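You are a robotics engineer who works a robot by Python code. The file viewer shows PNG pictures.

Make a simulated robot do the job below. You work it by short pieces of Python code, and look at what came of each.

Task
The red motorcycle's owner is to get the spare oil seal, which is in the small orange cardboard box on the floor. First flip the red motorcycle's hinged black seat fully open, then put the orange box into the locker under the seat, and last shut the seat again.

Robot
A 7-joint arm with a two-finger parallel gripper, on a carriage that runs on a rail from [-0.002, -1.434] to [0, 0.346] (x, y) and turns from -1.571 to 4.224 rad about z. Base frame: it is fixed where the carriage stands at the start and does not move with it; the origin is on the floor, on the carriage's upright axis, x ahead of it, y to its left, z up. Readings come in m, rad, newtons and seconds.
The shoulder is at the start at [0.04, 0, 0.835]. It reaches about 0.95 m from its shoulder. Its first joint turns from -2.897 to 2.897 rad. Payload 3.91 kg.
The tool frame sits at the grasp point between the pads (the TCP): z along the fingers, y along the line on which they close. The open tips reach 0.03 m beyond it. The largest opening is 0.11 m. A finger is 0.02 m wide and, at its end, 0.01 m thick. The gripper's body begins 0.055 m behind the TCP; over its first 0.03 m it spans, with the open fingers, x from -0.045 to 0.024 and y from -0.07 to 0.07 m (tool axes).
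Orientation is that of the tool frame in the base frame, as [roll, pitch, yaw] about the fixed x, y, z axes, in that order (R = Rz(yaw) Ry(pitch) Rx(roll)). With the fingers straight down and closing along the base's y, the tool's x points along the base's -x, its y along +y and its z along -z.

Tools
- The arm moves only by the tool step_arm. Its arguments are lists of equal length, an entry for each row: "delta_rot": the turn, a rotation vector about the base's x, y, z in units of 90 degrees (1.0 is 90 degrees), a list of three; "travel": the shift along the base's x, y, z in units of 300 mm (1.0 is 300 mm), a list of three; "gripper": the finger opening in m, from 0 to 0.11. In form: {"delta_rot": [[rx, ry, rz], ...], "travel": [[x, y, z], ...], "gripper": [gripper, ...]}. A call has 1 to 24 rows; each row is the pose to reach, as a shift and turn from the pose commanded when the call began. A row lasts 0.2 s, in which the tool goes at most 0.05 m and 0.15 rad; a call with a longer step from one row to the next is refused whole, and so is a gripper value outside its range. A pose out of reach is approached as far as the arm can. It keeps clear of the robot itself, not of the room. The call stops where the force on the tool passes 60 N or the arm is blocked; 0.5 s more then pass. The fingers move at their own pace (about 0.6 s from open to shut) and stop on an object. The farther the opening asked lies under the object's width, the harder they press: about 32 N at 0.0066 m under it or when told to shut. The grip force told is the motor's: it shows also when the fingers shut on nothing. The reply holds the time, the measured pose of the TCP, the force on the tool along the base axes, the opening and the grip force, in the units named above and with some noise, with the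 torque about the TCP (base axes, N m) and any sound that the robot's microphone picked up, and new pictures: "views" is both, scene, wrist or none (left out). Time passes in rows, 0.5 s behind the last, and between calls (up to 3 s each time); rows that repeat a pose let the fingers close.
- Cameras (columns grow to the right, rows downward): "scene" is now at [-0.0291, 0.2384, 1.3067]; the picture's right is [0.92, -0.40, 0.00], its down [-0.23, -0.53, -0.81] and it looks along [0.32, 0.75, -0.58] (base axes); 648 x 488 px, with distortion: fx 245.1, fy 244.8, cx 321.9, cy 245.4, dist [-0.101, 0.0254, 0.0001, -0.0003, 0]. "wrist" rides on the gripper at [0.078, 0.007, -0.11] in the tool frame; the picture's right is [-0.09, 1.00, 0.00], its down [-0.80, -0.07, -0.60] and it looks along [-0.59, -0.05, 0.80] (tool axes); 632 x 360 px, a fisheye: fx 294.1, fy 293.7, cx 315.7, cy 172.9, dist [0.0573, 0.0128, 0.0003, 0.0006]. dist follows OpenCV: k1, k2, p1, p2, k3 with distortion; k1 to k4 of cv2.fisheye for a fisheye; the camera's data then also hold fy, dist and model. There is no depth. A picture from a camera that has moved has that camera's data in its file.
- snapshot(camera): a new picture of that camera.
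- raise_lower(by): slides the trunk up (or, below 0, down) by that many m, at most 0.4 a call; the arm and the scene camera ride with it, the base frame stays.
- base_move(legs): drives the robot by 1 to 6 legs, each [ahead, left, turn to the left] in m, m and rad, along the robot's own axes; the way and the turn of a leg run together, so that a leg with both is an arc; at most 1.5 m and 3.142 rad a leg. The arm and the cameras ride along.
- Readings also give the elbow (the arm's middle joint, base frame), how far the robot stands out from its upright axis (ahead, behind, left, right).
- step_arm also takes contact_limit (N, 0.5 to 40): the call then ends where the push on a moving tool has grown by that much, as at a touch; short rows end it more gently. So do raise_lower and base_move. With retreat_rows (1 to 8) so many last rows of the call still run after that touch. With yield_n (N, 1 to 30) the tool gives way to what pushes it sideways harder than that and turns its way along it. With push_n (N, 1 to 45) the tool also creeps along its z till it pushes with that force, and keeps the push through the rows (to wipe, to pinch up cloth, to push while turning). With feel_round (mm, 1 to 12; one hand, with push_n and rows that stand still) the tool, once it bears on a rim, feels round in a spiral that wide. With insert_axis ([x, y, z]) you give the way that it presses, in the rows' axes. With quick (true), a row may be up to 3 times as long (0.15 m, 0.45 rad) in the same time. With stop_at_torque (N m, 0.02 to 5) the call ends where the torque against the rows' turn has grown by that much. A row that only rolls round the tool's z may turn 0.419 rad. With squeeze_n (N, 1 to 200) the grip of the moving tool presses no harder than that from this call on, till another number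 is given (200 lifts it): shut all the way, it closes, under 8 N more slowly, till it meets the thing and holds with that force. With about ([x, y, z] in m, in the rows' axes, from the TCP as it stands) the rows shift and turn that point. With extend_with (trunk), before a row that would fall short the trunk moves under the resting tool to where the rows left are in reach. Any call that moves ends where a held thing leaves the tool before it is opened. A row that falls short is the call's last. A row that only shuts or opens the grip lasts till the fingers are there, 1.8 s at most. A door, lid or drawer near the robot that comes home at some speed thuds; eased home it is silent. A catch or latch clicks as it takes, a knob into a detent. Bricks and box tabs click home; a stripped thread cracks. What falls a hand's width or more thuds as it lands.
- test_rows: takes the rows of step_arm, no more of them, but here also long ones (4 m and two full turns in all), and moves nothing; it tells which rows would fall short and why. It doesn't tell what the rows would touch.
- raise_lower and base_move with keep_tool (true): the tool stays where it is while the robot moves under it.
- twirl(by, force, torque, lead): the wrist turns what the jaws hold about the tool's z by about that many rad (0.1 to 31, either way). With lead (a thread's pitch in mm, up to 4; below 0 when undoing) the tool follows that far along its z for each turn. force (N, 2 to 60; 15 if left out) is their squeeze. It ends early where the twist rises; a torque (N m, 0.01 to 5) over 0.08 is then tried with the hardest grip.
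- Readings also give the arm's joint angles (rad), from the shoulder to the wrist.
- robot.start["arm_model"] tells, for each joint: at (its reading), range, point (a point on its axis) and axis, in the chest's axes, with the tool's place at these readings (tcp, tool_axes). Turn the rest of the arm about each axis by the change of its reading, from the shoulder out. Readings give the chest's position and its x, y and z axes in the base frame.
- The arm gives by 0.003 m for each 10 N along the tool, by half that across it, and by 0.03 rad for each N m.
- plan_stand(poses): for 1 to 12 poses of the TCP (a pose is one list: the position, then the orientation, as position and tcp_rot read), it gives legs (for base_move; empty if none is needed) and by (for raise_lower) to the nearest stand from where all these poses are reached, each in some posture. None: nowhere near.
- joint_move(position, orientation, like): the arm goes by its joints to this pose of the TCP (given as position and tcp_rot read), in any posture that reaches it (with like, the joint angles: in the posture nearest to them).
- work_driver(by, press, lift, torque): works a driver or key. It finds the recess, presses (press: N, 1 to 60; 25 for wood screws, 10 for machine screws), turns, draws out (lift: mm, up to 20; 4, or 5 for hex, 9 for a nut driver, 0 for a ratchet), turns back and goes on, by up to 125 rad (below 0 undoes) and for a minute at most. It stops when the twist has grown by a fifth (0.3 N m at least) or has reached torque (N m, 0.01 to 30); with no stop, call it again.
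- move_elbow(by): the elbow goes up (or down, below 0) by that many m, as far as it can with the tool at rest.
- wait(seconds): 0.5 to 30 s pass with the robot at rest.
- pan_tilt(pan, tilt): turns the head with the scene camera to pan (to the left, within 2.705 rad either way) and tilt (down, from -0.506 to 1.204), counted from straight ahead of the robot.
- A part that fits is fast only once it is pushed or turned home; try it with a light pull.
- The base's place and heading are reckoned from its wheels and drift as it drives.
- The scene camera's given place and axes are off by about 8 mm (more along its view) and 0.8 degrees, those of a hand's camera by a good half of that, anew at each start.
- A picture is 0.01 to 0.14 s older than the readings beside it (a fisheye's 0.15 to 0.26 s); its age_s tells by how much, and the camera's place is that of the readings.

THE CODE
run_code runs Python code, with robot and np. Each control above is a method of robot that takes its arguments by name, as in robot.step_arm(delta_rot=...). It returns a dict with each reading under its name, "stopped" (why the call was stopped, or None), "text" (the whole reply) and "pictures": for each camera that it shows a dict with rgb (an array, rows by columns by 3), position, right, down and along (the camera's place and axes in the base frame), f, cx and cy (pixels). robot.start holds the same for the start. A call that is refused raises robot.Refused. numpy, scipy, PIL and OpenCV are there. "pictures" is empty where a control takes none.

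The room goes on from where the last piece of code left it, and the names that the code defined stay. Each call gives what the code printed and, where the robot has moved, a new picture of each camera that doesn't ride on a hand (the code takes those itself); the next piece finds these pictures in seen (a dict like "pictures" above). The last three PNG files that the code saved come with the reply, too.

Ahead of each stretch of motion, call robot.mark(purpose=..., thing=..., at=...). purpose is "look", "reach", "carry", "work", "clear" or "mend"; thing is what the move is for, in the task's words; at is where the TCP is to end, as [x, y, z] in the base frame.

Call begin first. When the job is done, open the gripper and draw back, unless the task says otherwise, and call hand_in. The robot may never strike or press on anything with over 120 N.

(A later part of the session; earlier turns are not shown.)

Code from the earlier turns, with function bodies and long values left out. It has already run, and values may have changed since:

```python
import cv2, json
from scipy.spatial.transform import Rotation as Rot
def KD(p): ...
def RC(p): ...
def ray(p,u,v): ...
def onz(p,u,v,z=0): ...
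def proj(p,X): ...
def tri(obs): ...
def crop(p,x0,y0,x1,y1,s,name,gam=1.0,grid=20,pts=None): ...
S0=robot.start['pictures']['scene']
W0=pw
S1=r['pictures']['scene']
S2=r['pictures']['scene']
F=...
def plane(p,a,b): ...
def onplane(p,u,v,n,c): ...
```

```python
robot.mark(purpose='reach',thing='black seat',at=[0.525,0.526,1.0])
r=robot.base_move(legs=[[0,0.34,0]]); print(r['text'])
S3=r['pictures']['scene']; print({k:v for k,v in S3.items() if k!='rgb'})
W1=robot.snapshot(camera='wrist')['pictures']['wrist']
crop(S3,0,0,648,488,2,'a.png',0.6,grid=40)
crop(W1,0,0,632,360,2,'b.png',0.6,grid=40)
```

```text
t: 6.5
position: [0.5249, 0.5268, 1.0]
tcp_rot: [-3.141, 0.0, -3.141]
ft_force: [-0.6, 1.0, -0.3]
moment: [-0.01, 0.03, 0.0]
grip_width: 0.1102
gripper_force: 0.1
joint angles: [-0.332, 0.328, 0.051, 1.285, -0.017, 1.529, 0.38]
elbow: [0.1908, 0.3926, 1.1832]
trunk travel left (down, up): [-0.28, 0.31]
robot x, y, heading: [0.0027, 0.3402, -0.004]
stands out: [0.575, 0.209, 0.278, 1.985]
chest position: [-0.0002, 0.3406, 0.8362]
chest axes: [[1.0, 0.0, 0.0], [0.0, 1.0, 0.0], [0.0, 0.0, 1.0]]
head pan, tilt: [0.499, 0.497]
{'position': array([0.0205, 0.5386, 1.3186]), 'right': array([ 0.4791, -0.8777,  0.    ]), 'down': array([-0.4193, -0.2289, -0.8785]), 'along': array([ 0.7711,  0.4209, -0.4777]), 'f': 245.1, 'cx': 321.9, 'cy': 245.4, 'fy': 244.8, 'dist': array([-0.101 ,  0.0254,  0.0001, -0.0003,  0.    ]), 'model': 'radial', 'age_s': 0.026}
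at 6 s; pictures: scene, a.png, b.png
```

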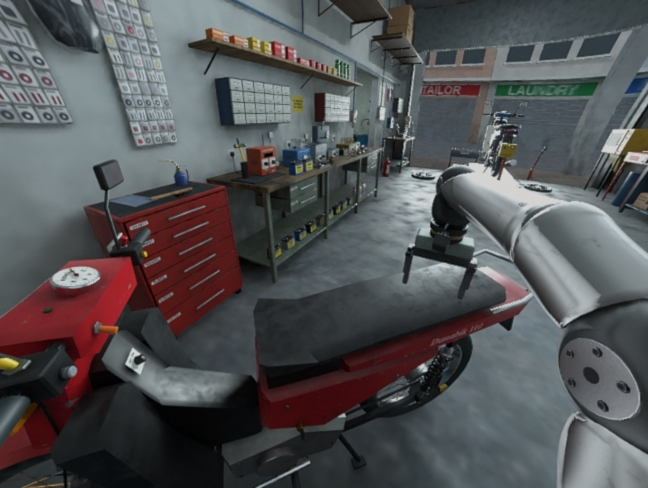

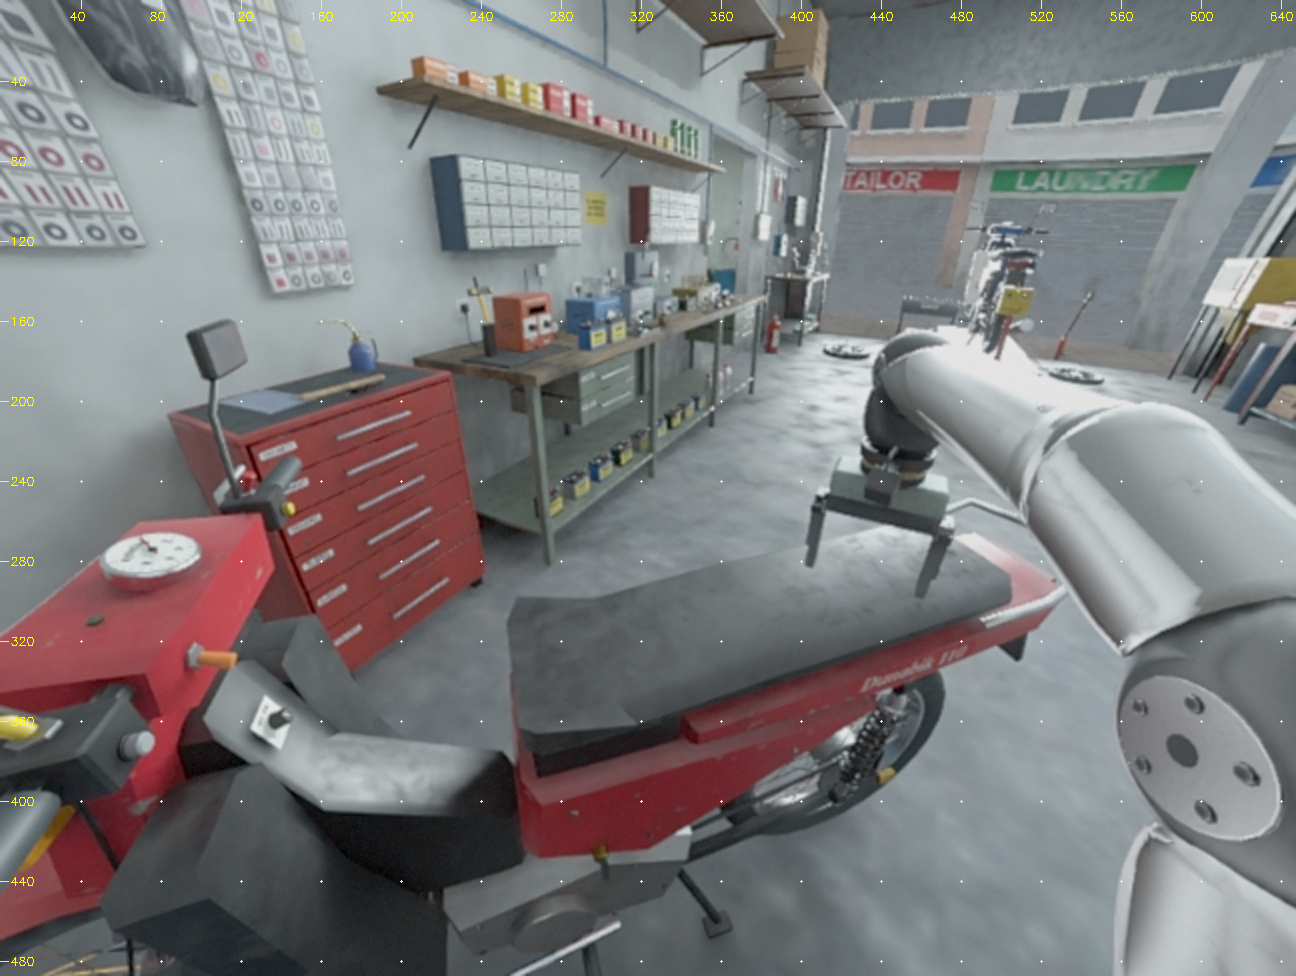

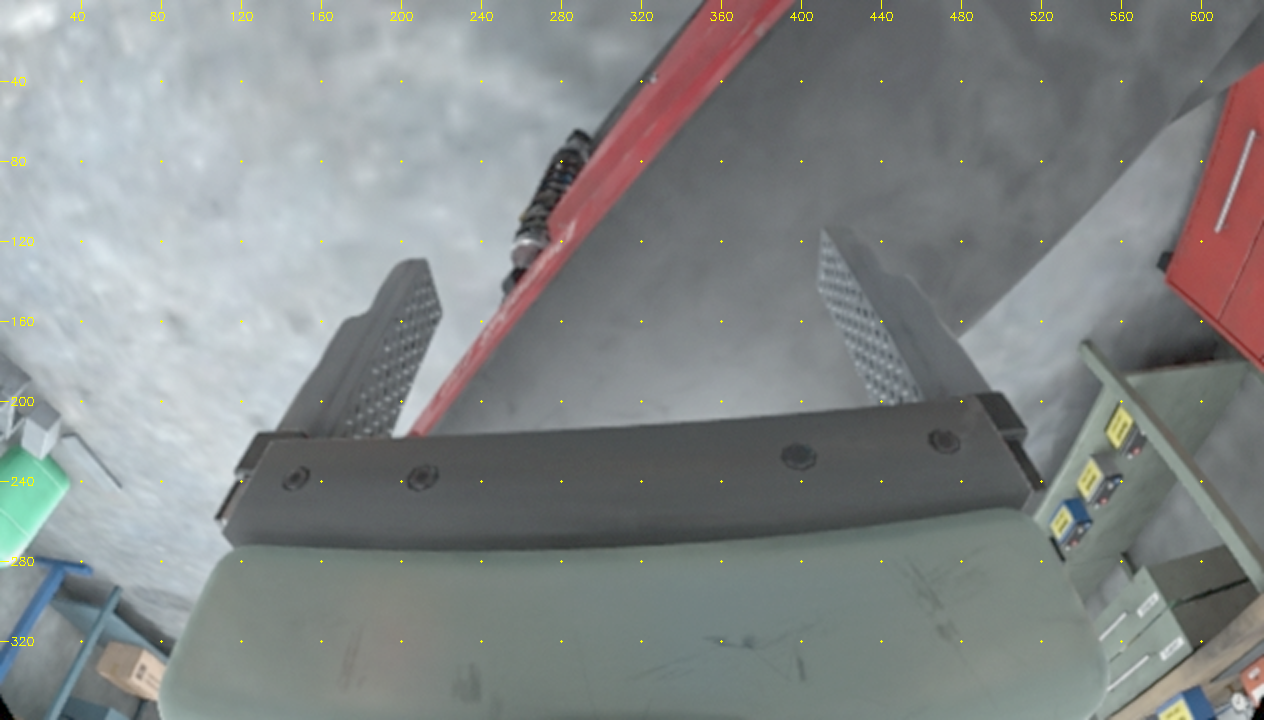

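```python
crop(S3,240,285,380,415,9,'a.png',0.5,grid=10)
crop(S3,400,240,545,360,9,'b.png',0.6,grid=10)
crop(S2,165,255,295,365,10,'c.png',0.5,grid=10)
```

```text
at 6 s; pictures: a.png, b.png, c.png
```

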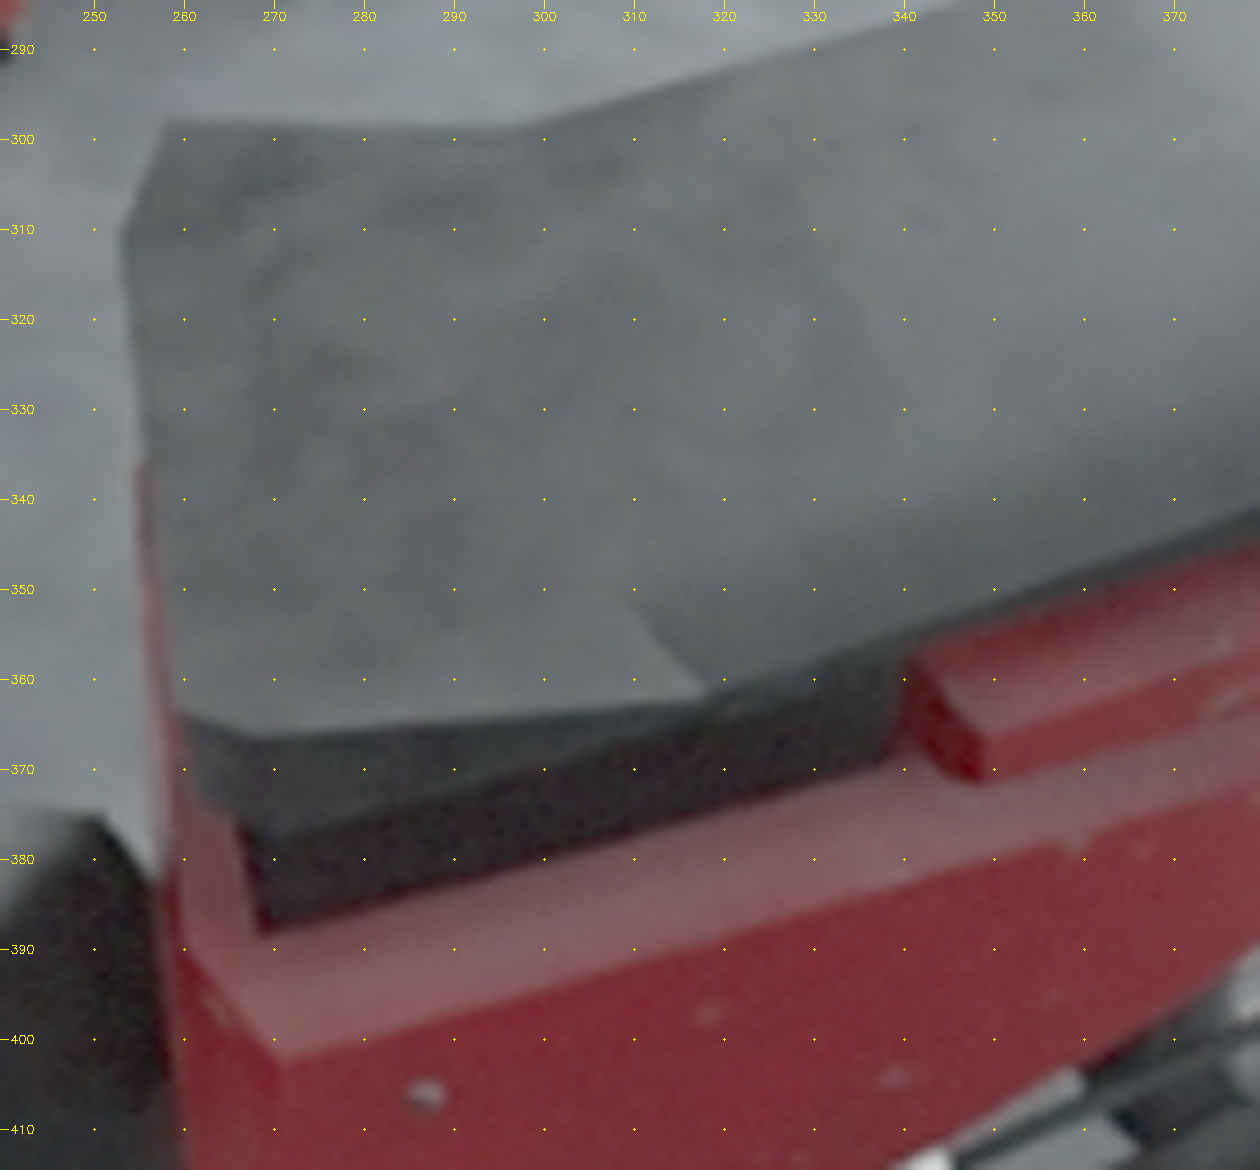

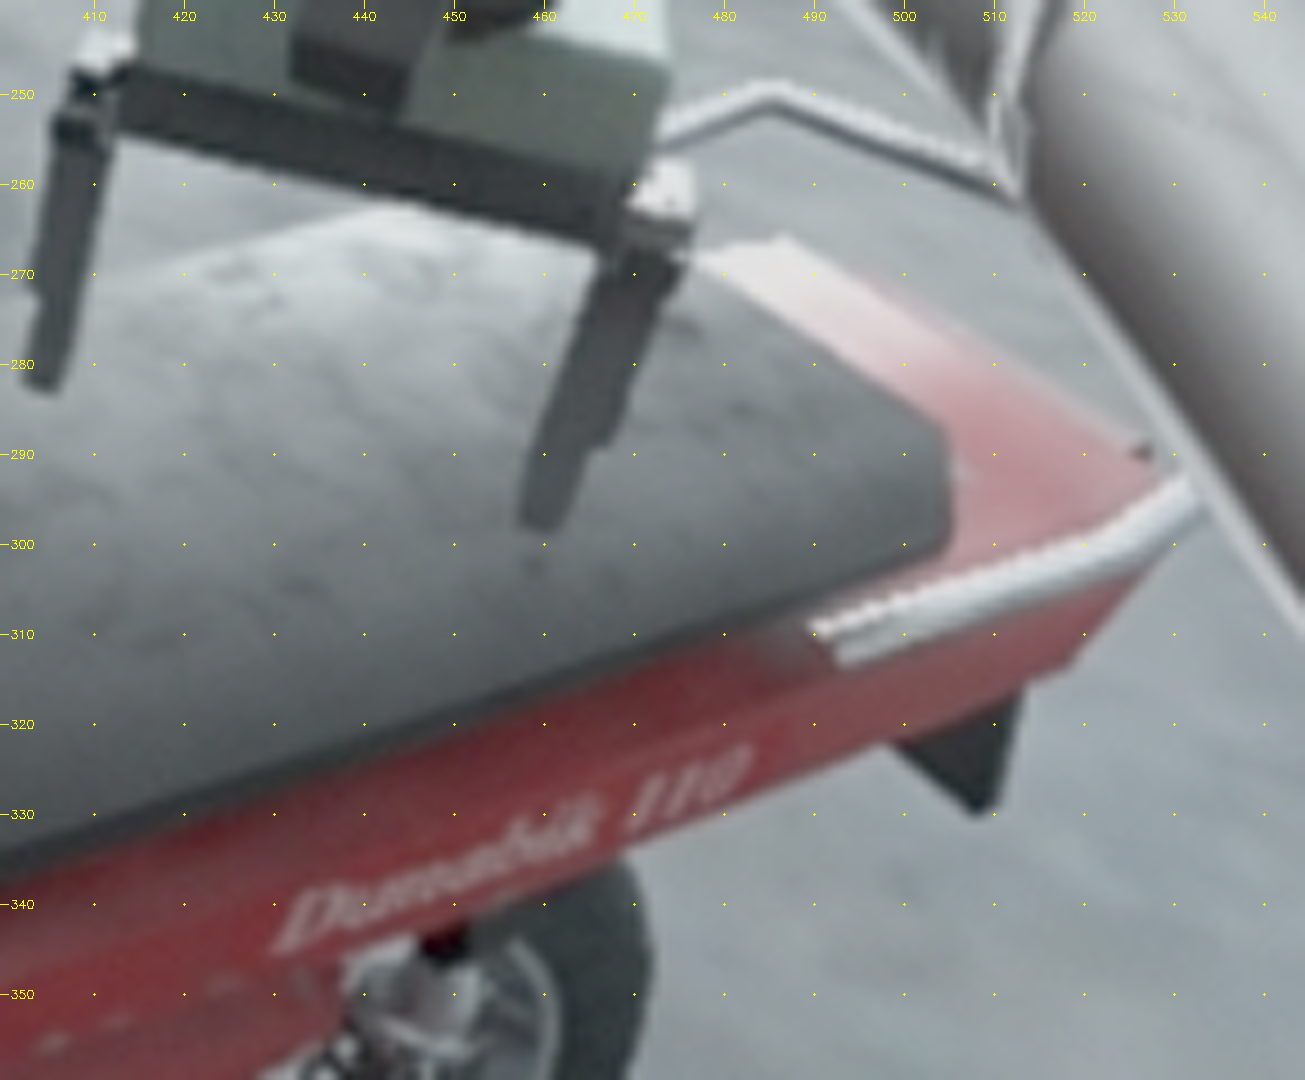

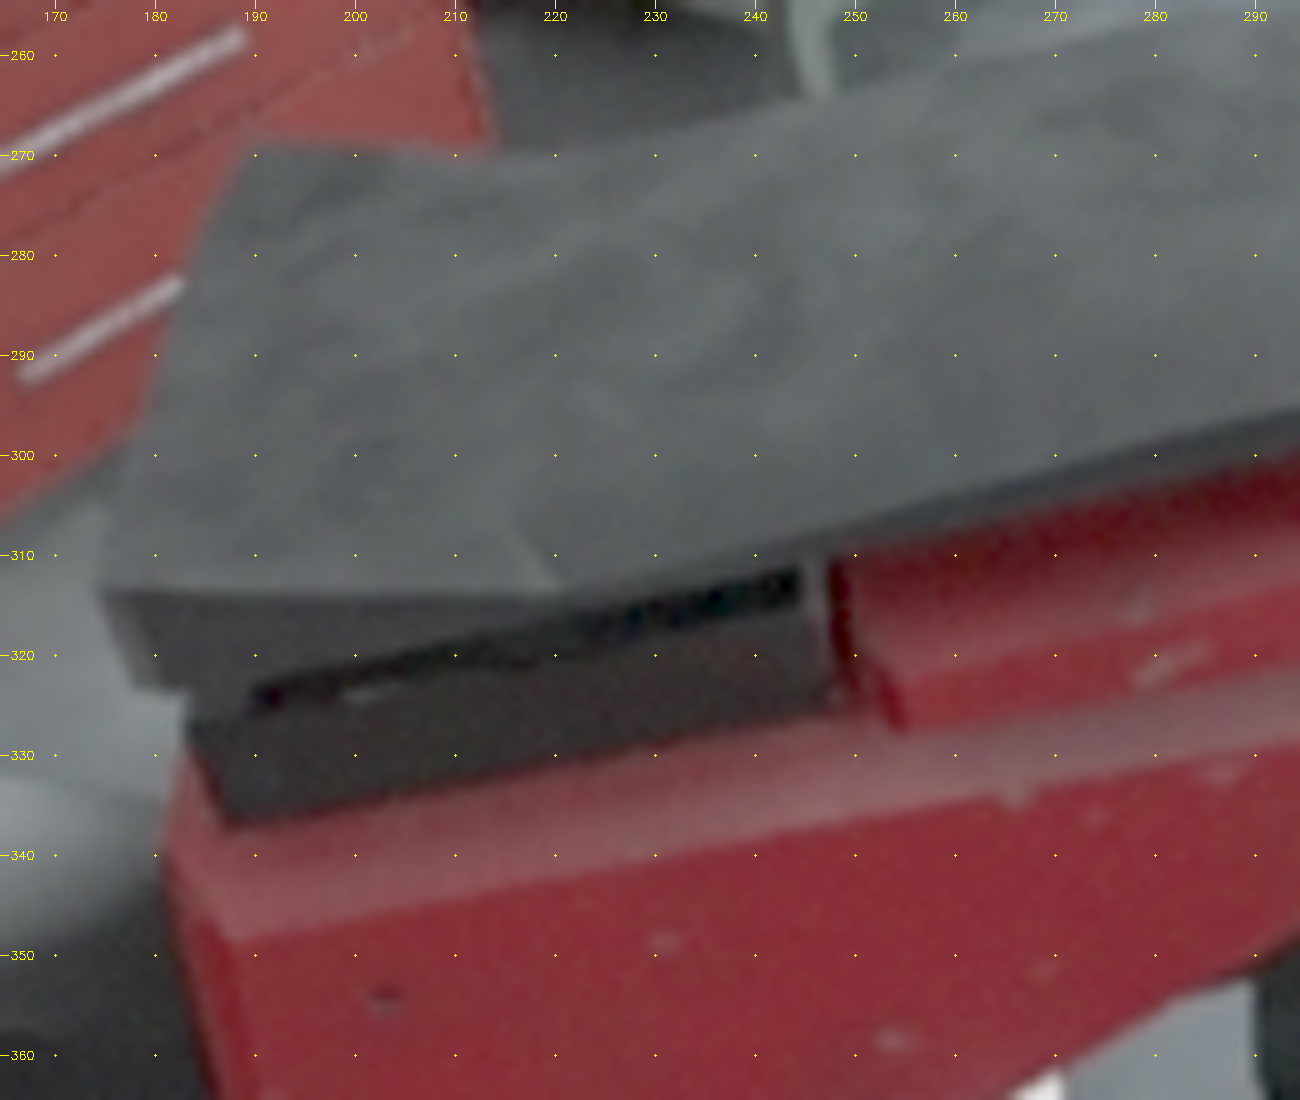

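```python
F['chip1'].append((S3,405,355.5)); F['chip2'].append((S3,375.5,355.5)); F['chip3'].append((S3,377,362))
F['D'].append((S3,435,341)); F['zero'].append((S3,480.5,325.5)); F['railend'].append((S3,492,311)); F['yellow'].append((S3,442,387.5))
F.update({'fr_far':[(S0,354,220.5),(S2,189.5,268.5),(S3,258,298)],
'fr_near_top':[(S0,332.7,252.5),(S2,174.3,313.3),(S3,259,363.5)],
'fr_near_bot':[(S0,332,262),(S2,178,323.3),(S3,261.5,374)],
'kink':[(S0,370,269.3),(S2,221,313.7),(S3,318.3,361.8)],
'lock_fn_bot':[(S0,334,277),(S2,187,337.5),(S3,268.5,388.5)],
'tank_fn':[(S0,394,295),(S2,255,327.7),(S3,348.7,371.5)],
'screw2':[(S0,340.3,296.7),(S2,203,354.5),(S3,287,406)],
'chip5':[(S0,364.3,303),(S2,231,348.6),(S3,318.2,397.2)],
'chip6':[(S0,379.3,321),(S2,253.7,358.6),(S3,338.8,404.2)],
'chip7':[(S0,400.7,306),(S2,266,334.3),(S3,359,378.6)],
'body_fn':[(S0,330.5,286),(S2,188,348.7),(S3,270.7,402.3)],
'rear_top':[(S0,608.6,302.5),(S3,504.7,287.5)],
'rear_low':[(S0,600,313),(S3,505.5,299.5)],
'spot':[(S0,574,278.3),(S2,381.5,252.3),(S3,474,275.5)],
'spot2':[(S0,527,287.3),(S2,355.3,272.7),(S3,458.8,302.3)],
'railcorner':[(S0,629.5,268.5),(S2,406.5,233.3),(S3,485.5,250.3)],
})
A=np.array([.69,-.72,0]);A/=np.linalg.norm(A);B=np.array([-A[1],A[0],0]);Z=np.array([0,0,1.])
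def abz(X): return np.array([X@A,X@B,X[2]])
for k,o in F.items():
    X,e=tri(o);print(k,X,abz(X),e)
# fingertips check
print(proj(S3,[[0.5249,0.5268+.06,0.97],[0.5249,0.5268-.06,0.97]]))
```

```text
screw [0.5472 0.5524 0.5881] [-0.0202  0.7773  0.5881] [0.0023, 0.0047, 0.0051]
chip1 [0.5725 0.5451 0.6618] [0.0025 0.7905 0.6618] [0.0026, 0.0051, 0.0054, 0.0011]
chip2 [0.4968 0.6233 0.7032] [-0.1063  0.79    0.7032] [0.0004, 0.0054, 0.0071, 0.0024]
chip3 [0.4998 0.6154 0.6756] [-0.0985  0.7866  0.6756] [0.0042, 0.0046, 0.0072, 0.0018]
yellow [0.7865 0.3623 0.2996] [0.2826 0.8185 0.2996] [0.0052, 0.0059, 0.0065, 0.0022]
D [0.6394 0.4708 0.6949] [0.1025 0.7874 0.6949] [0.0015, 0.004, 0.0056, 0.0021]
chip4 [0.6071 0.5543 0.7216] [0.0198 0.8218 0.7216] [0.003, 0.0069, 0.0056]
railend [0.7939 0.3143 0.7526] [0.3224 0.7906 0.7526] [0.0029, 0.0092, 0.0055, 0.0055]
zero [0.7844 0.3319 0.6944] [0.3031 0.796  0.6944] [0.0044, 0.0038, 0.0028, 0.0017]
fr_far [0.4421 0.9975 0.8076] [-0.4143  1.0094  0.8076] [0.0047, 0.0039, 0.0014]
fr_near_top [0.2729 0.8484 0.7921] [-0.4237  0.7841  0.7921] [0.0036, 0.0022, 0.0014]
fr_near_bot [0.2711 0.8467 0.7518] [-0.4237  0.7816  0.7518] [0.0031, 0.0023, 0.0008]
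kink [0.3516 0.7288 0.7837] [-0.2829  0.7581  0.7837] [0.0028, 0.0023, 0.0006]
lock_fn_bot [0.2771 0.8392 0.6844] [-0.4141  0.7807  0.6844] [0.0038, 0.0028, 0.001]
tank_fn [0.425  0.6725 0.6859] [-0.1914  0.7722  0.6859] [0.0043, 0.0036, 0.0009]
screw2 [0.2849 0.7925 0.6215] [-0.375   0.7541  0.6215] [0.0026, 0.0029, 0.0016]
chip5 [0.3514 0.7305 0.6193] [-0.2843  0.7591  0.6193] [0.0027, 0.0022, 0.0005]
chip6 [0.3991 0.685  0.5415] [-0.2184  0.7621  0.5415] [0.0031, 0.0025, 0.0007]
chip7 [0.4413 0.6445 0.6511] [-0.16    0.7645  0.6511] [0.0039, 0.0028, 0.0013]
body_fn [0.2581 0.8218 0.6601] [-0.4147  0.755   0.6601] [0.0012, 0.0012, 0.0005]
rear_top [0.8556 0.2941 0.8243] [0.3797 0.8212 0.8243] [0.0016, 0.0016]
rear_low [0.818  0.2883 0.8045] [0.3578 0.79   0.8045] [0.0028, 0.0028]
spot [0.8797 0.3913 0.8258] [0.3262 0.9059 0.8258] [0.0031, 0.0025, 0.001]
spot2 [0.7054 0.4348 0.8203] [0.1742 0.8101 0.8203] [0.0025, 0.0021, 0.0005]
railcorner [1.1255 0.34   0.8195] [0.5333 1.0479 0.8195] [0.0034, 0.0027, 0.0008]
[[405.5732 280.5029]
 [459.0518 295.4088]]
at 6 s; pictures: none, as the robot has not moved
```

```python
from scipy.optimize import least_squares
sift=cv2.SIFT_create(4000,contrastThreshold=0.015)
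def feats(p):
    g=cv2.cvtColor(p['rgb'],cv2.COLOR_RGB2GRAY); g=(255*(g/255.)**.6).astype(np.uint8); g=cv2.resize(g,None,fx=2,fy=2,interpolation=cv2.INTER_CUBIC)
    k,d=sift.detectAndCompute(g,None); return (np.array([q.pt for q in k])-.25+.5)/2-.5,d
def match(p,q,ratio=.7,tol=0.02):
    k1,d1=feats(p);k2,d2=feats(q);out=[];used=set()
    for m,n in cv2.BFMatcher().knnMatch(d1,d2,k=2):
        if m.distance<ratio*n.distance:
            key=tuple(np.round(k1[m.queryIdx]))
            if key in used: continue
            used.add(key)
            o=[(p,*k1[m.queryIdx]),(q,*k2[m.trainIdx])]
            X,e=tri(o);D=np.linalg.norm(X-p['position'])
            if (X-p['position'])@p['along']>0.15 and (X-q['position'])@q['along']>0.15 and D<8 and max(e)/D<tol/2: out.append(o)
    return out
M=match(S0,S2)+match(S0,S3)+match(S2,S3)+match(S0,S1)+match(W0,W1)
print(len(M))
def corr(p,x):
    e=x[:6] if p['model']!='fisheye' else x[6:12]
    R0=RC(p);R=R0@Rot.from_rotvec(e[:3]).as_matrix()
    q=dict(p);q['position']=p['position']+R0@e[3:];q['right'],q['down'],q['along']=R.T;return q
def BA(T,extra=None,x0=None):
    pre=[]
    for o in T:
        pre.append([(int(p['model']=='fisheye'),np.array(p['position']),RC(p),RC(p).T@ray(p,u,v)[1]) for p,u,v in o])
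    def res(x):
        Rs=[Rot.from_rotvec(x[:3]).as_matrix(),Rot.from_rotvec(x[6:9]).as_matrix()];ts=[x[3:6],x[9:12]];out=[]
        for o in pre:
            rs=[(P+R@ts[i],R@Rs[i]@d) for i,P,R,d in o]
            A_=sum(np.eye(3)-np.outer(d,d) for _,d in rs);b=sum((np.eye(3)-np.outer(d,d))@P for P,d in rs)
            X=np.linalg.solve(A_,b)
            for P,d in rs: out.append(np.cross(X-P,d)/np.linalg.norm(X-P)*260/0.6)
        pri=x/np.array([.01]*3+[.005,.005,.008]+[.006]*3+[.003,.003,.005])
        return np.concatenate(out+[pri]+([extra(x)] if extra else []))
    s=least_squares(res,np.zeros(12) if x0 is None else x0,loss='soft_l1',x_scale=.01)
    print('rms',np.sqrt(np.mean(res(np.zeros(12))**2)),np.sqrt(np.mean(s.fun**2)),s.x);return s.x
xc=BA(list(F.values())+M)
def T3(o): return tri([(corr(p,xc),u,v) for p,u,v in o])
P={}
for k,o in F.items():
    X,e=T3(o);P[k]=X;print(k,X,abz(X),e)
print(proj(corr(S3,xc),[[0.5149,0.5268+.06,0.97],[0.5149,0.5268-.06,0.97]]))
```

```text
1080
rms 0.8640008685959573 0.779971354817419 [-0.0024  0.0099 -0.0005  0.0004  0.0014  0.0127 -0.0016  0.0108 -0.0001
 -0.0039  0.0038 -0.0018]
screw [0.5454 0.5448 0.599 ] [-0.016   0.7707  0.599 ] [0.0003, 0.0003, 0.0005]
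chip1 [0.5721 0.5402 0.6677] [0.0059 0.7868 0.6677] [0.001, 0.0002, 0.0008, 0.0008]
chip2 [0.4966 0.6166 0.71  ] [-0.1015  0.7852  0.71  ] [0.0016, 0.0005, 0.0016, 0.0005]
chip3 [0.4996 0.6088 0.6827] [-0.0938  0.782   0.6827] [0.0022, 0.0005, 0.0019, 0.0006]
yellow [0.7843 0.3584 0.3102] [0.2839 0.8142 0.3102] [0.0046, 0.0022, 0.0021, 0.0036]
D [0.6394 0.4673 0.6986] [0.105  0.7849 0.6986] [0.0006, 0.0013, 0.0015, 0.001]
chip4 [0.6042 0.547  0.7293] [0.0231 0.8147 0.7293] [0.0011, 0.0015, 0.001]
railend [0.7961 0.3122 0.7525] [0.3254 0.7908 0.7525] [0.0015, 0.0037, 0.0026, 0.004]
zero [0.7851 0.3296 0.6961] [0.3053 0.7949 0.6961] [0.003, 0.0018, 0.0025, 0.0023]
fr_far [0.4568 0.9979 0.7965] [-0.4045  1.0203  0.7965] [0.002, 0.0014, 0.0012]
fr_near_top [0.2859 0.8494 0.782 ] [-0.4155  0.7941  0.782 ] [0.0013, 0.0006, 0.0013]
fr_near_bot [0.284  0.8473 0.7419] [-0.4152  0.7913  0.7419] [0.0008, 0.0005, 0.0007]
kink [0.363  0.7284 0.7753] [-0.2747  0.766   0.7753] [0.0005, 0.0005, 0.0002]
lock_fn_bot [0.2899 0.839  0.675 ] [-0.4052  0.7898  0.675 ] [0.001, 0.0003, 0.0011]
tank_fn [0.4356 0.6707 0.6788] [-0.1828  0.7785  0.6788] [0.0015, 0.0013, 0.0004]
screw2 [0.2972 0.7916 0.613 ] [-0.3659  0.7623  0.613 ] [0.0008, 0.0003, 0.0011]
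chip5 [0.3627 0.7288 0.6118] [-0.2752  0.7662  0.6118] [0.0004, 0.0006, 0.0005]
chip6 [0.4098 0.6823 0.5352] [-0.2091  0.768   0.5352] [0.0012, 0.0007, 0.0008]
chip7 [0.4514 0.6423 0.6445] [-0.1514  0.7703  0.6445] [0.001, 0.0003, 0.0013]
body_fn [0.2707 0.8215 0.6511] [-0.4058  0.7638  0.6511] [0.0017, 0.0015, 0.0003]
rear_top [0.8499 0.2929 0.8265] [0.3766 0.8163 0.8265] [0.0016, 0.0016]
rear_low [0.8128 0.2874 0.8069] [0.3549 0.7857 0.8069] [0.0026, 0.0026]
spot [0.884  0.3871 0.8221] [0.3322 0.9061 0.8221] [0.0012, 0.0003, 0.0009]
spot2 [0.7115 0.4318 0.8158] [0.1805 0.8124 0.8158] [0.0012, 0.0012, 0.0]
railcorner [1.1271 0.3341 0.817 ] [0.5387 1.0449 0.817 ] [0.0022, 0.0012, 0.001]
[[403.7005 282.3481]
 [458.8854 297.8932]]
at 6 s; pictures: none, as the robot has not moved
```

```python
d=P['rear_low']-P['kink'];d[2]=0;print(d/np.linalg.norm(d))
d=P['chip7']-P['body_fn'];d[2]=0;print(d/np.linalg.norm(d))
d=P['zero']-P['D'];d[2]=0;print(d/np.linalg.norm(d))
A=np.array([.715,-.699,0]);A/=np.linalg.norm(A);B=np.array([-A[1],A[0],0])
def W(a,b,z): return a*A+b*B+z*Z
for k in P: print(k,abz(P[k]))
c1=corr(W1,xc)
print([abz(onz(c1,u,v,z)) for u,v,z in [(397,0,.77),(320,85,.777),(212,217,.795)]])
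last=r
def pose(r): return np.array(r['position']),Rot.from_euler('xyz',r['tcp_rot'])
cmd=list(pose(r))
def frame(z,x):
    z=np.array(z,float);z/=np.linalg.norm(z);x=np.array(x,float);x-=z*(x@z);x/=np.linalg.norm(x);return Rot.from_matrix(np.c_[x,np.cross(z,x),z])
def rows(path):
    return dict(travel=[((p-cmd[0])/.3).tolist() for p,R,g in path],delta_rot=[((R*cmd[1].inv()).as_rotvec()/(np.pi/2)).tolist() for p,R,g in path],gripper=[float(g) for p,R,g in path])
def steps(path):
    q=[(cmd[0],cmd[1],0)]+list(path)
    return max(np.linalg.norm(b[0]-a[0]) for a,b in zip(q,q[1:])),max((b[1]*a[1].inv()).magnitude() for a,b in zip(q,q[1:]))
def go(path,**kw):
    global cmd,last
    r=robot.step_arm(**rows(path),**kw);last=r
    cmd=[np.array(path[-1][0]),path[-1][1]] if not r['stopped'] else list(pose(r))
    return r
def brief(r):
    p,R=pose(r);print('stopped:',r['stopped'],'t',r['t'],'pos',p,'abz',abz(p),'F',r['ft_force'],'Fabz',abz(np.array(r['ft_force'])),'M',r['moment'],'grip',r['grip_width'],r['gripper_force'],'q',r['joint angles'],'elbow',r['elbow'],'err',p-cmd[0],(R*cmd[1].inv()).as_rotvec())
def ease(n,k=.25):
    t=np.linspace(0,1,1001);v=np.clip(np.minimum(t,1-t)/k,0,1)*.85+.15;s=np.cumsum(v);s=(s-s[0])/(s[-1]-s[0]);return np.interp(np.arange(1,n+1)/n,t,s)
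def bez(pts,s):
    pts=[np.array(p,float) for p in pts]
    while len(pts)>1: pts=[a*(1-s)+b*s for a,b in zip(pts,pts[1:])]
    return pts[0]
def slerp(R0,R1,s): return Rot.from_rotvec((R1*R0.inv()).as_rotvec()*np.clip(s,0,1))*R0
def curve(pts,R1,g,dp=.047,dr=.14,rend=1.0,rstart=0.):
    for n in range(1,80):
        path=[(bez([cmd[0]]+list(pts),s),slerp(cmd[1],R1,(s-rstart)/(rend-rstart)),g) for s in ease(n)]
        a,b=steps(path)
        if a<=dp and b<=dr: return path
AM=robot.start['arm_model']
def FK(q,chest=np.zeros(3),Rc=np.eye(3)):
    R=np.eye(3);t=np.zeros(3);pts=[]
    for i in range(7):
        p=np.array(AM['point'][i]);pts.append(R@p+t)
        Ri=Rot.from_rotvec(np.array(AM['axis'][i])*(q[i]-AM['at'][i])).as_matrix()
        t=R@(p-Ri@p)+t;R=R@Ri
    return chest+Rc@(R@np.array(AM['tcp'])+t),Rc@R@np.array(AM['tool_axes']).T,[chest+Rc@p for p in pts]
print(FK(r['joint angles'],np.array(r['chest position']))[:2])
H=W(-.385,.79,.74)
def arc(p0,R0,th,H):
    Q=Rot.from_rotvec(-B*th);return H+Q.apply(p0-H),Q*R0
Rg=Rot.from_rotvec(-B*.05)*frame(B,-A)
pre=W(.06,.69,.79)
path=curve([W(.04,.66,.93),pre],Rg,.11)
print(len(path));print(robot.test_rows(**rows(path))['text'])
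g=W(.06,.785,.79)
tp=path[3::3]+[(pre,Rg,.11),(g,Rg,.11)]+[(*arc(g,Rg,th,H),.05) for th in np.arange(.2,2.1,.2)]
print(abz(tp[-1][0]));print(robot.test_rows(**rows(tp))['text'])
```

```text
[ 0.7141 -0.7     0.    ]
[ 0.7101 -0.7041  0.    ]
[ 0.7268 -0.6868  0.    ]
screw [0.0092 0.7709 0.599 ]
chip1 [0.0315 0.7862 0.6677]
chip2 [-0.0759  0.7881  0.71  ]
chip3 [-0.0683  0.7846  0.6827]
yellow [0.3103 0.8046 0.3102]
D [0.1305 0.7811 0.6986]
chip4 [0.0497 0.8135 0.7293]
railend [0.351  0.7798 0.7525]
zero [0.331  0.7845 0.6961]
fr_far [-0.371   1.0329  0.7965]
fr_near_top [-0.3894  0.8072  0.782 ]
fr_near_bot [-0.3892  0.8044  0.7419]
kink [-0.2496  0.7746  0.7753]
lock_fn_bot [-0.3793  0.8026  0.675 ]
tank_fn [-0.1574  0.784   0.6788]
screw2 [-0.3409  0.7738  0.613 ]
chip5 [-0.2501  0.7747  0.6118]
chip6 [-0.184   0.7744  0.5352]
chip7 [-0.1262  0.7748  0.6445]
body_fn [-0.3807  0.7766  0.6511]
rear_top [0.403  0.8036 0.8265]
rear_low [0.3803 0.7738 0.8069]
spot [0.3615 0.8948 0.8221]
spot2 [0.2069 0.8061 0.8158]
railcorner [0.5724 1.0268 0.817 ]
[array([-0.0952,  0.7761,  0.77  ]), array([0.0365, 0.7756, 0.777 ]), array([0.2996, 0.7742, 0.795 ])]
(array([0.5243, 0.5276, 1.0014]), array([[-1.    , -0.0011,  0.0001],
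       [-0.0011,  1.    , -0.0005],
       [-0.0001, -0.0005, -1.    ]]))
16
every row is in reach
[-0.6157  0.785   1.1238]
would fall short: row 13, 14, 15, 16, 17 (row 13: the arm would meet the robot's body; short by 0.034 m and 0.07 rad; another posture of the arm reaches the last pose; with extend_with the robot looks for a place from which the rows are in reach)
at 6 s; pictures: scene
```

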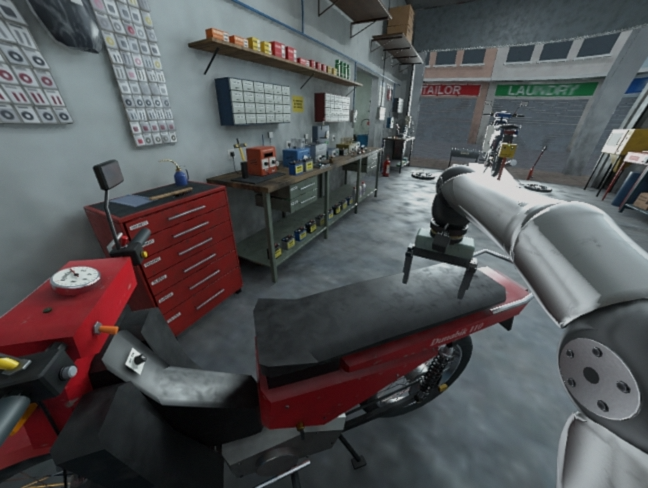

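```python
def PS(p,R): return list(map(float,p))+list(map(float,R.as_euler('xyz')))
ps=[PS(pre,Rg)]+[PS(*arc(g,Rg,th,H)) for th in np.arange(0,2.1,.25)]
print(robot.plan_stand(poses=ps)['text'])
c0=corr(S0,xc);c1=corr(S1,xc)
for u,v in [(133,455),(135.3,467.5),(113.5,481),(115,468)]: print(onz(c0,u,v,.03))
for u,v in [(137.5,458.5),(139.7,469.5),(119.5,486)]: print('b',onz(c0,u,v,.0))
print('feet',onz(c1,359,252,0),onz(c1,365,247,0),onz(c1,273,312,0),onz(c1,281.5,307,0),onz(c0,142,422.5,0))
print('bottle',onz(c1,385,315,0),'rag',onz(c1,322,290,0.03))
```

```text
legs: []
by: 0.2
[-0.6466  0.7897  0.03  ]
[-0.6305  0.7401  0.03  ]
[-0.7014  0.7285  0.03  ]
[-0.7065  0.7709  0.03  ]
b [-0.6412  0.7816  0.    ]
b [-0.6267  0.7374  0.    ]
b [-0.6915  0.7135  0.    ]
feet [-0.631   0.9356 -0.    ] [-0.6338  0.9922  0.    ] [-0.6474  0.3068  0.    ] [-0.6419  0.3584  0.    ] [-0.6415  0.9262  0.    ]
bottle [-0.2511  0.7568 -0.    ] rag [-0.5695  0.583   0.03  ]
at 6 s; pictures: scene
```

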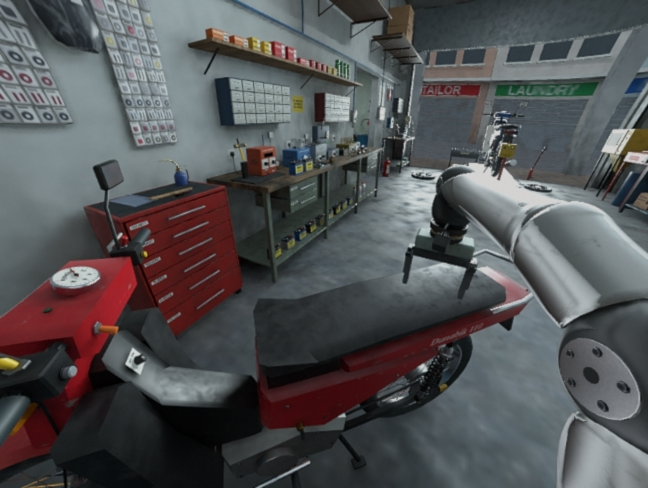

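```python
robot.mark(purpose='reach',thing='black seat',at=pre.tolist())
r=robot.base_move(legs=[[0,0,0.9]],keep_tool=True); print(r['text'])
S4=r['pictures']['scene']
cmd=list(pose(r))
path=curve([W(.04,.66,.93),pre],Rg,.11)
print(len(path));print(robot.test_rows(**rows(path))['text'])
tp=path[1::2]+[(pre,Rg,.11),(g,Rg,.11)]+[(*arc(g,Rg,th,H),.05) for th in np.arange(.2,2.1,.2)]
print(len(tp),robot.test_rows(**rows(tp))['text'])
```

```text
t: 14.3
position: [0.526, 0.5246, 1.0002]
tcp_rot: [3.14, 0.002, -3.141]
ft_force: [-0.3, 0.1, 0.2]
moment: [-0.02, 0.0, -0.05]
grip_width: 0.1102
gripper_force: 0.0
joint angles: [0.36, 0.354, -0.342, 1.267, 0.119, 1.539, 0.211]
elbow: [0.1721, 0.4479, 1.1791]
trunk travel left (down, up): [-0.28, 0.31]
robot x, y, heading: [-0.0011, 0.3403, 0.896]
stands out: [0.534, 1.626, 0.278, 1.329]
chest position: [-0.0002, 0.3407, 0.8362]
chest axes: [[0.624, 0.7814, 0.0], [-0.7814, 0.624, 0.0], [0.0001, 0.0, 1.0]]
head pan, tilt: [0.499, 0.497]
16
every row is in reach
20 every row is in reach
at 14 s; pictures: scene
```

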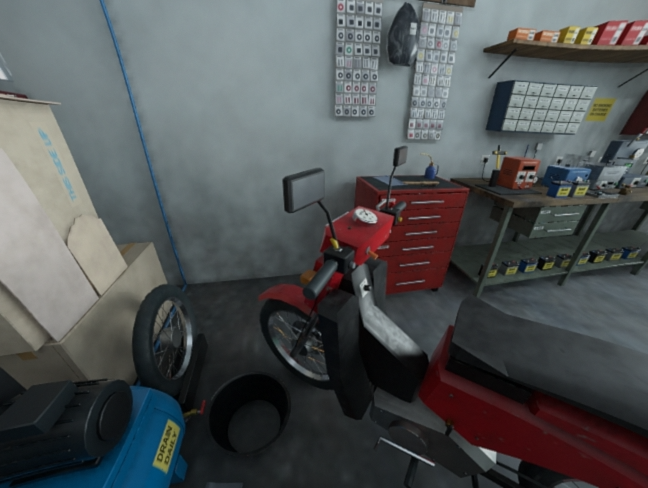

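```python
for k,o in {'grip_end':[(S4,311,293),(S0,201,220),(S1,577,168)],'mirror':[(S4,305,190),(S0,180,138)]}.items():
    X,e=T3(o);print(k,X,abz(X),e)
robot.mark(purpose='reach',thing='black seat',at=pre.tolist())
r=go(path);brief(r)
r2=robot.pan_tilt(pan=-0.15,tilt=0.42);S5=r2['pictures']['scene']
W2=robot.snapshot(camera='wrist')['pictures']['wrist']
crop(W2,0,0,632,360,2,'b.png',0.6,grid=40)
crop(S5,0,0,648,488,2,'a.png',0.6,grid=40)
```

```text
grip_end [-0.0922  0.884   0.9817] [-0.6839  0.5677  0.9817] [0.004, 0.0008, 0.0047]
mirror [-0.0894  0.9371  1.1822] [-0.719   0.6076  1.1822] [0.0019, 0.0019]
stopped: None t 18.0 pos [0.5245 0.4512 0.7907] abz [0.0596 0.6893 0.7907] F [-0.1, 0.3, -0.2] Fabz [-0.2812  0.1446 -0.2   ] M [0.0, -0.01, 0.02] grip 0.1102 0.1 q [0.867, 0.597, -0.241, 2.323, 2.19, 1.546, -1.351] elbow [0.2661, 0.3702, 1.126] err [-0.0008 -0.0002  0.0007] [ 0.0034  0.0009 -0.0024]
at 19 s; pictures: scene, b.png, a.png
```

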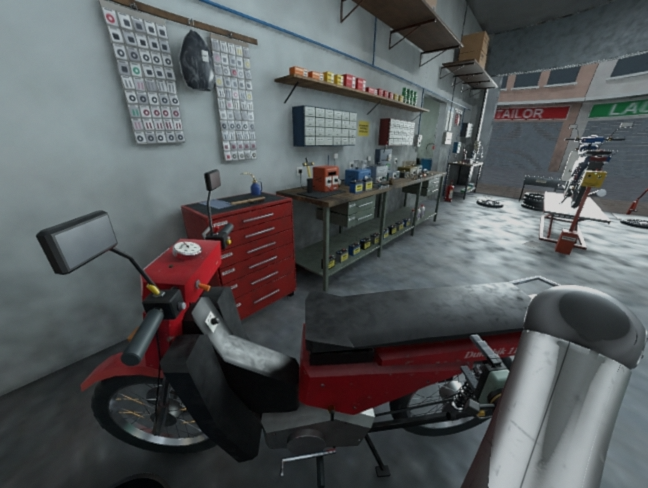

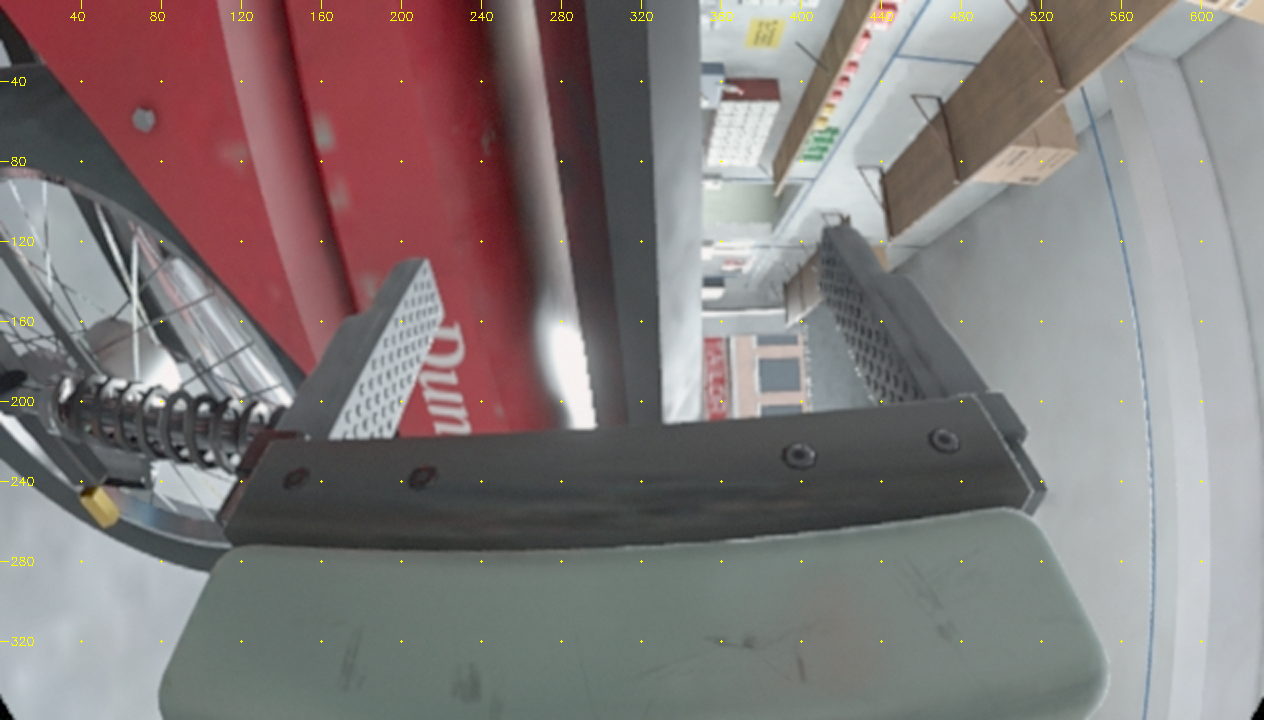

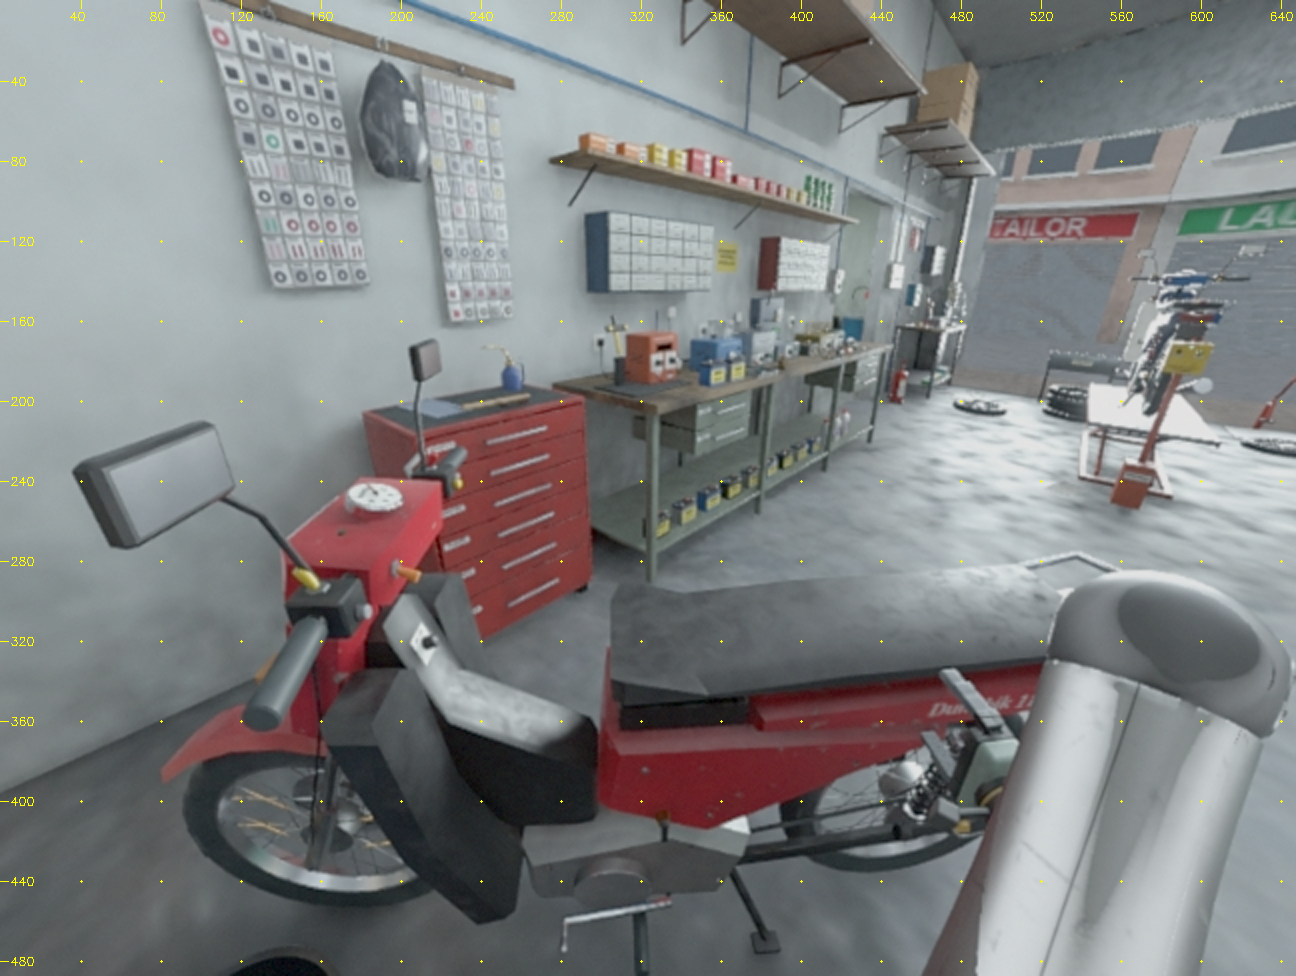

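```python
F['screw'].append((W2,71.5,59.5));F['chip1'].append((W2,161,66));F['chip4'].append((W2,244,70));F['yellow'].append((W2,50,252));F['D'].append((W2,219,174))
xc=BA(list(F.values())*3+M[::4],x0=xc)
for k,o in F.items():
    X,e=T3(o);P[k]=X;print(k,abz(X),e)
c=corr(W2,xc);print('cam',abz(c['position']))
for nm,b,pp in [('low',.775,[(292,5),(301,100),(314,205)]),('up',.775,[(323.5,5),(327,100),(331,205)]),('top',.81,[(349,5),(350,100),(351,205)]),('top',.87,[(349,5),(350,100),(351,205)]),('tanktop',.84,[(268,5),(280,100),(297,205)]),('tank',.815,[(243,5),(258,100),(278,205)])]:
    print(nm,[abz(onplane(c,u,v,B,b)) for u,v in pp])
crop(W2,180,0,420,220,5,'a.png',0.5,grid=20)
```

```text
rms 1.064070491166891 0.683397647387695 [ 0.0015  0.0081 -0.0012  0.0007  0.0052  0.0122 -0.0048  0.0088  0.0007
 -0.0035  0.0018 -0.0046]
screw [0.0081 0.7715 0.5977] [0.0003, 0.0003, 0.0009, 0.0006]
chip1 [0.0302 0.7861 0.6678] [0.0005, 0.0004, 0.0011, 0.0007, 0.0008]
chip2 [-0.077   0.7877  0.7098] [0.0019, 0.0004, 0.0016, 0.0006]
chip3 [-0.0694  0.7844  0.6825] [0.002, 0.0006, 0.0019, 0.0005]
yellow [0.3108 0.8078 0.3073] [0.0033, 0.0005, 0.0018, 0.0031, 0.0012]
D [0.1298 0.7813 0.6978] [0.0008, 0.0015, 0.0013, 0.0012, 0.0016]
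chip4 [0.0486 0.8144 0.7279] [0.0007, 0.0013, 0.0014, 0.0005]
railend [0.3515 0.7819 0.7503] [0.0009, 0.0037, 0.0025, 0.004]
zero [0.3315 0.7867 0.6937] [0.0024, 0.0015, 0.0019, 0.002]
fr_far [-0.3719  1.0302  0.7978] [0.0018, 0.0012, 0.0011]
fr_near_top [-0.3899  0.8054  0.7823] [0.0015, 0.0008, 0.0012]
fr_near_bot [-0.3898  0.8028  0.7422] [0.0009, 0.0007, 0.0005]
kink [-0.2504  0.7737  0.7749] [0.0006, 0.0005, 0.0001]
lock_fn_bot [-0.3798  0.8014  0.6753] [0.0008, 0.0001, 0.0008]
tank_fn [-0.1583  0.7839  0.6783] [0.0014, 0.0013, 0.0003]
screw2 [-0.3415  0.7732  0.6131] [0.0011, 0.0004, 0.0014]
chip5 [-0.2509  0.7745  0.6116] [0.0006, 0.0007, 0.0003]
chip6 [-0.1848  0.7747  0.5348] [0.001, 0.0008, 0.0004]
chip7 [-0.1271  0.7749  0.6439] [0.0008, 0.0003, 0.0011]
body_fn [-0.3813  0.7756  0.6513] [0.0021, 0.0016, 0.0005]
rear_top [0.4032 0.8051 0.8245] [0.0011, 0.0011]
rear_low [0.3806 0.7753 0.8048] [0.0022, 0.0022]
spot [0.3609 0.8959 0.8212] [0.0005, 0.0002, 0.0007]
spot2 [0.2063 0.8068 0.8146] [0.0008, 0.0008, 0.0001]
railcorner [0.572  1.0286 0.8164] [0.0012, 0.0006, 0.0006]
cam [-0.0211  0.5744  0.7886]
low [array([-0.0052,  0.775 ,  0.7742]), array([0.0624, 0.775 , 0.7763]), array([0.1666, 0.775 , 0.7818])]
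up [array([-0.0043,  0.775 ,  0.7943]), array([0.0631, 0.775 , 0.7952]), array([0.1673, 0.775 , 0.7977])]
top [array([-0.0011,  0.81  ,  0.8144]), array([0.0783, 0.81  , 0.8162]), array([0.2012, 0.81  , 0.8213])]
top [array([0.004, 0.87 , 0.821]), array([0.1036, 0.87  , 0.8232]), array([0.2578, 0.87  , 0.8296])]
tanktop [array([-0.0014,  0.84  ,  0.7492]), array([0.0884, 0.84  , 0.7519]), array([0.2267, 0.84  , 0.7586])]
tank [array([-0.0051,  0.815 ,  0.7334]), array([0.0769, 0.815 , 0.7359]), array([0.2026, 0.815 , 0.7401])]
at 19 s; pictures: a.png
```

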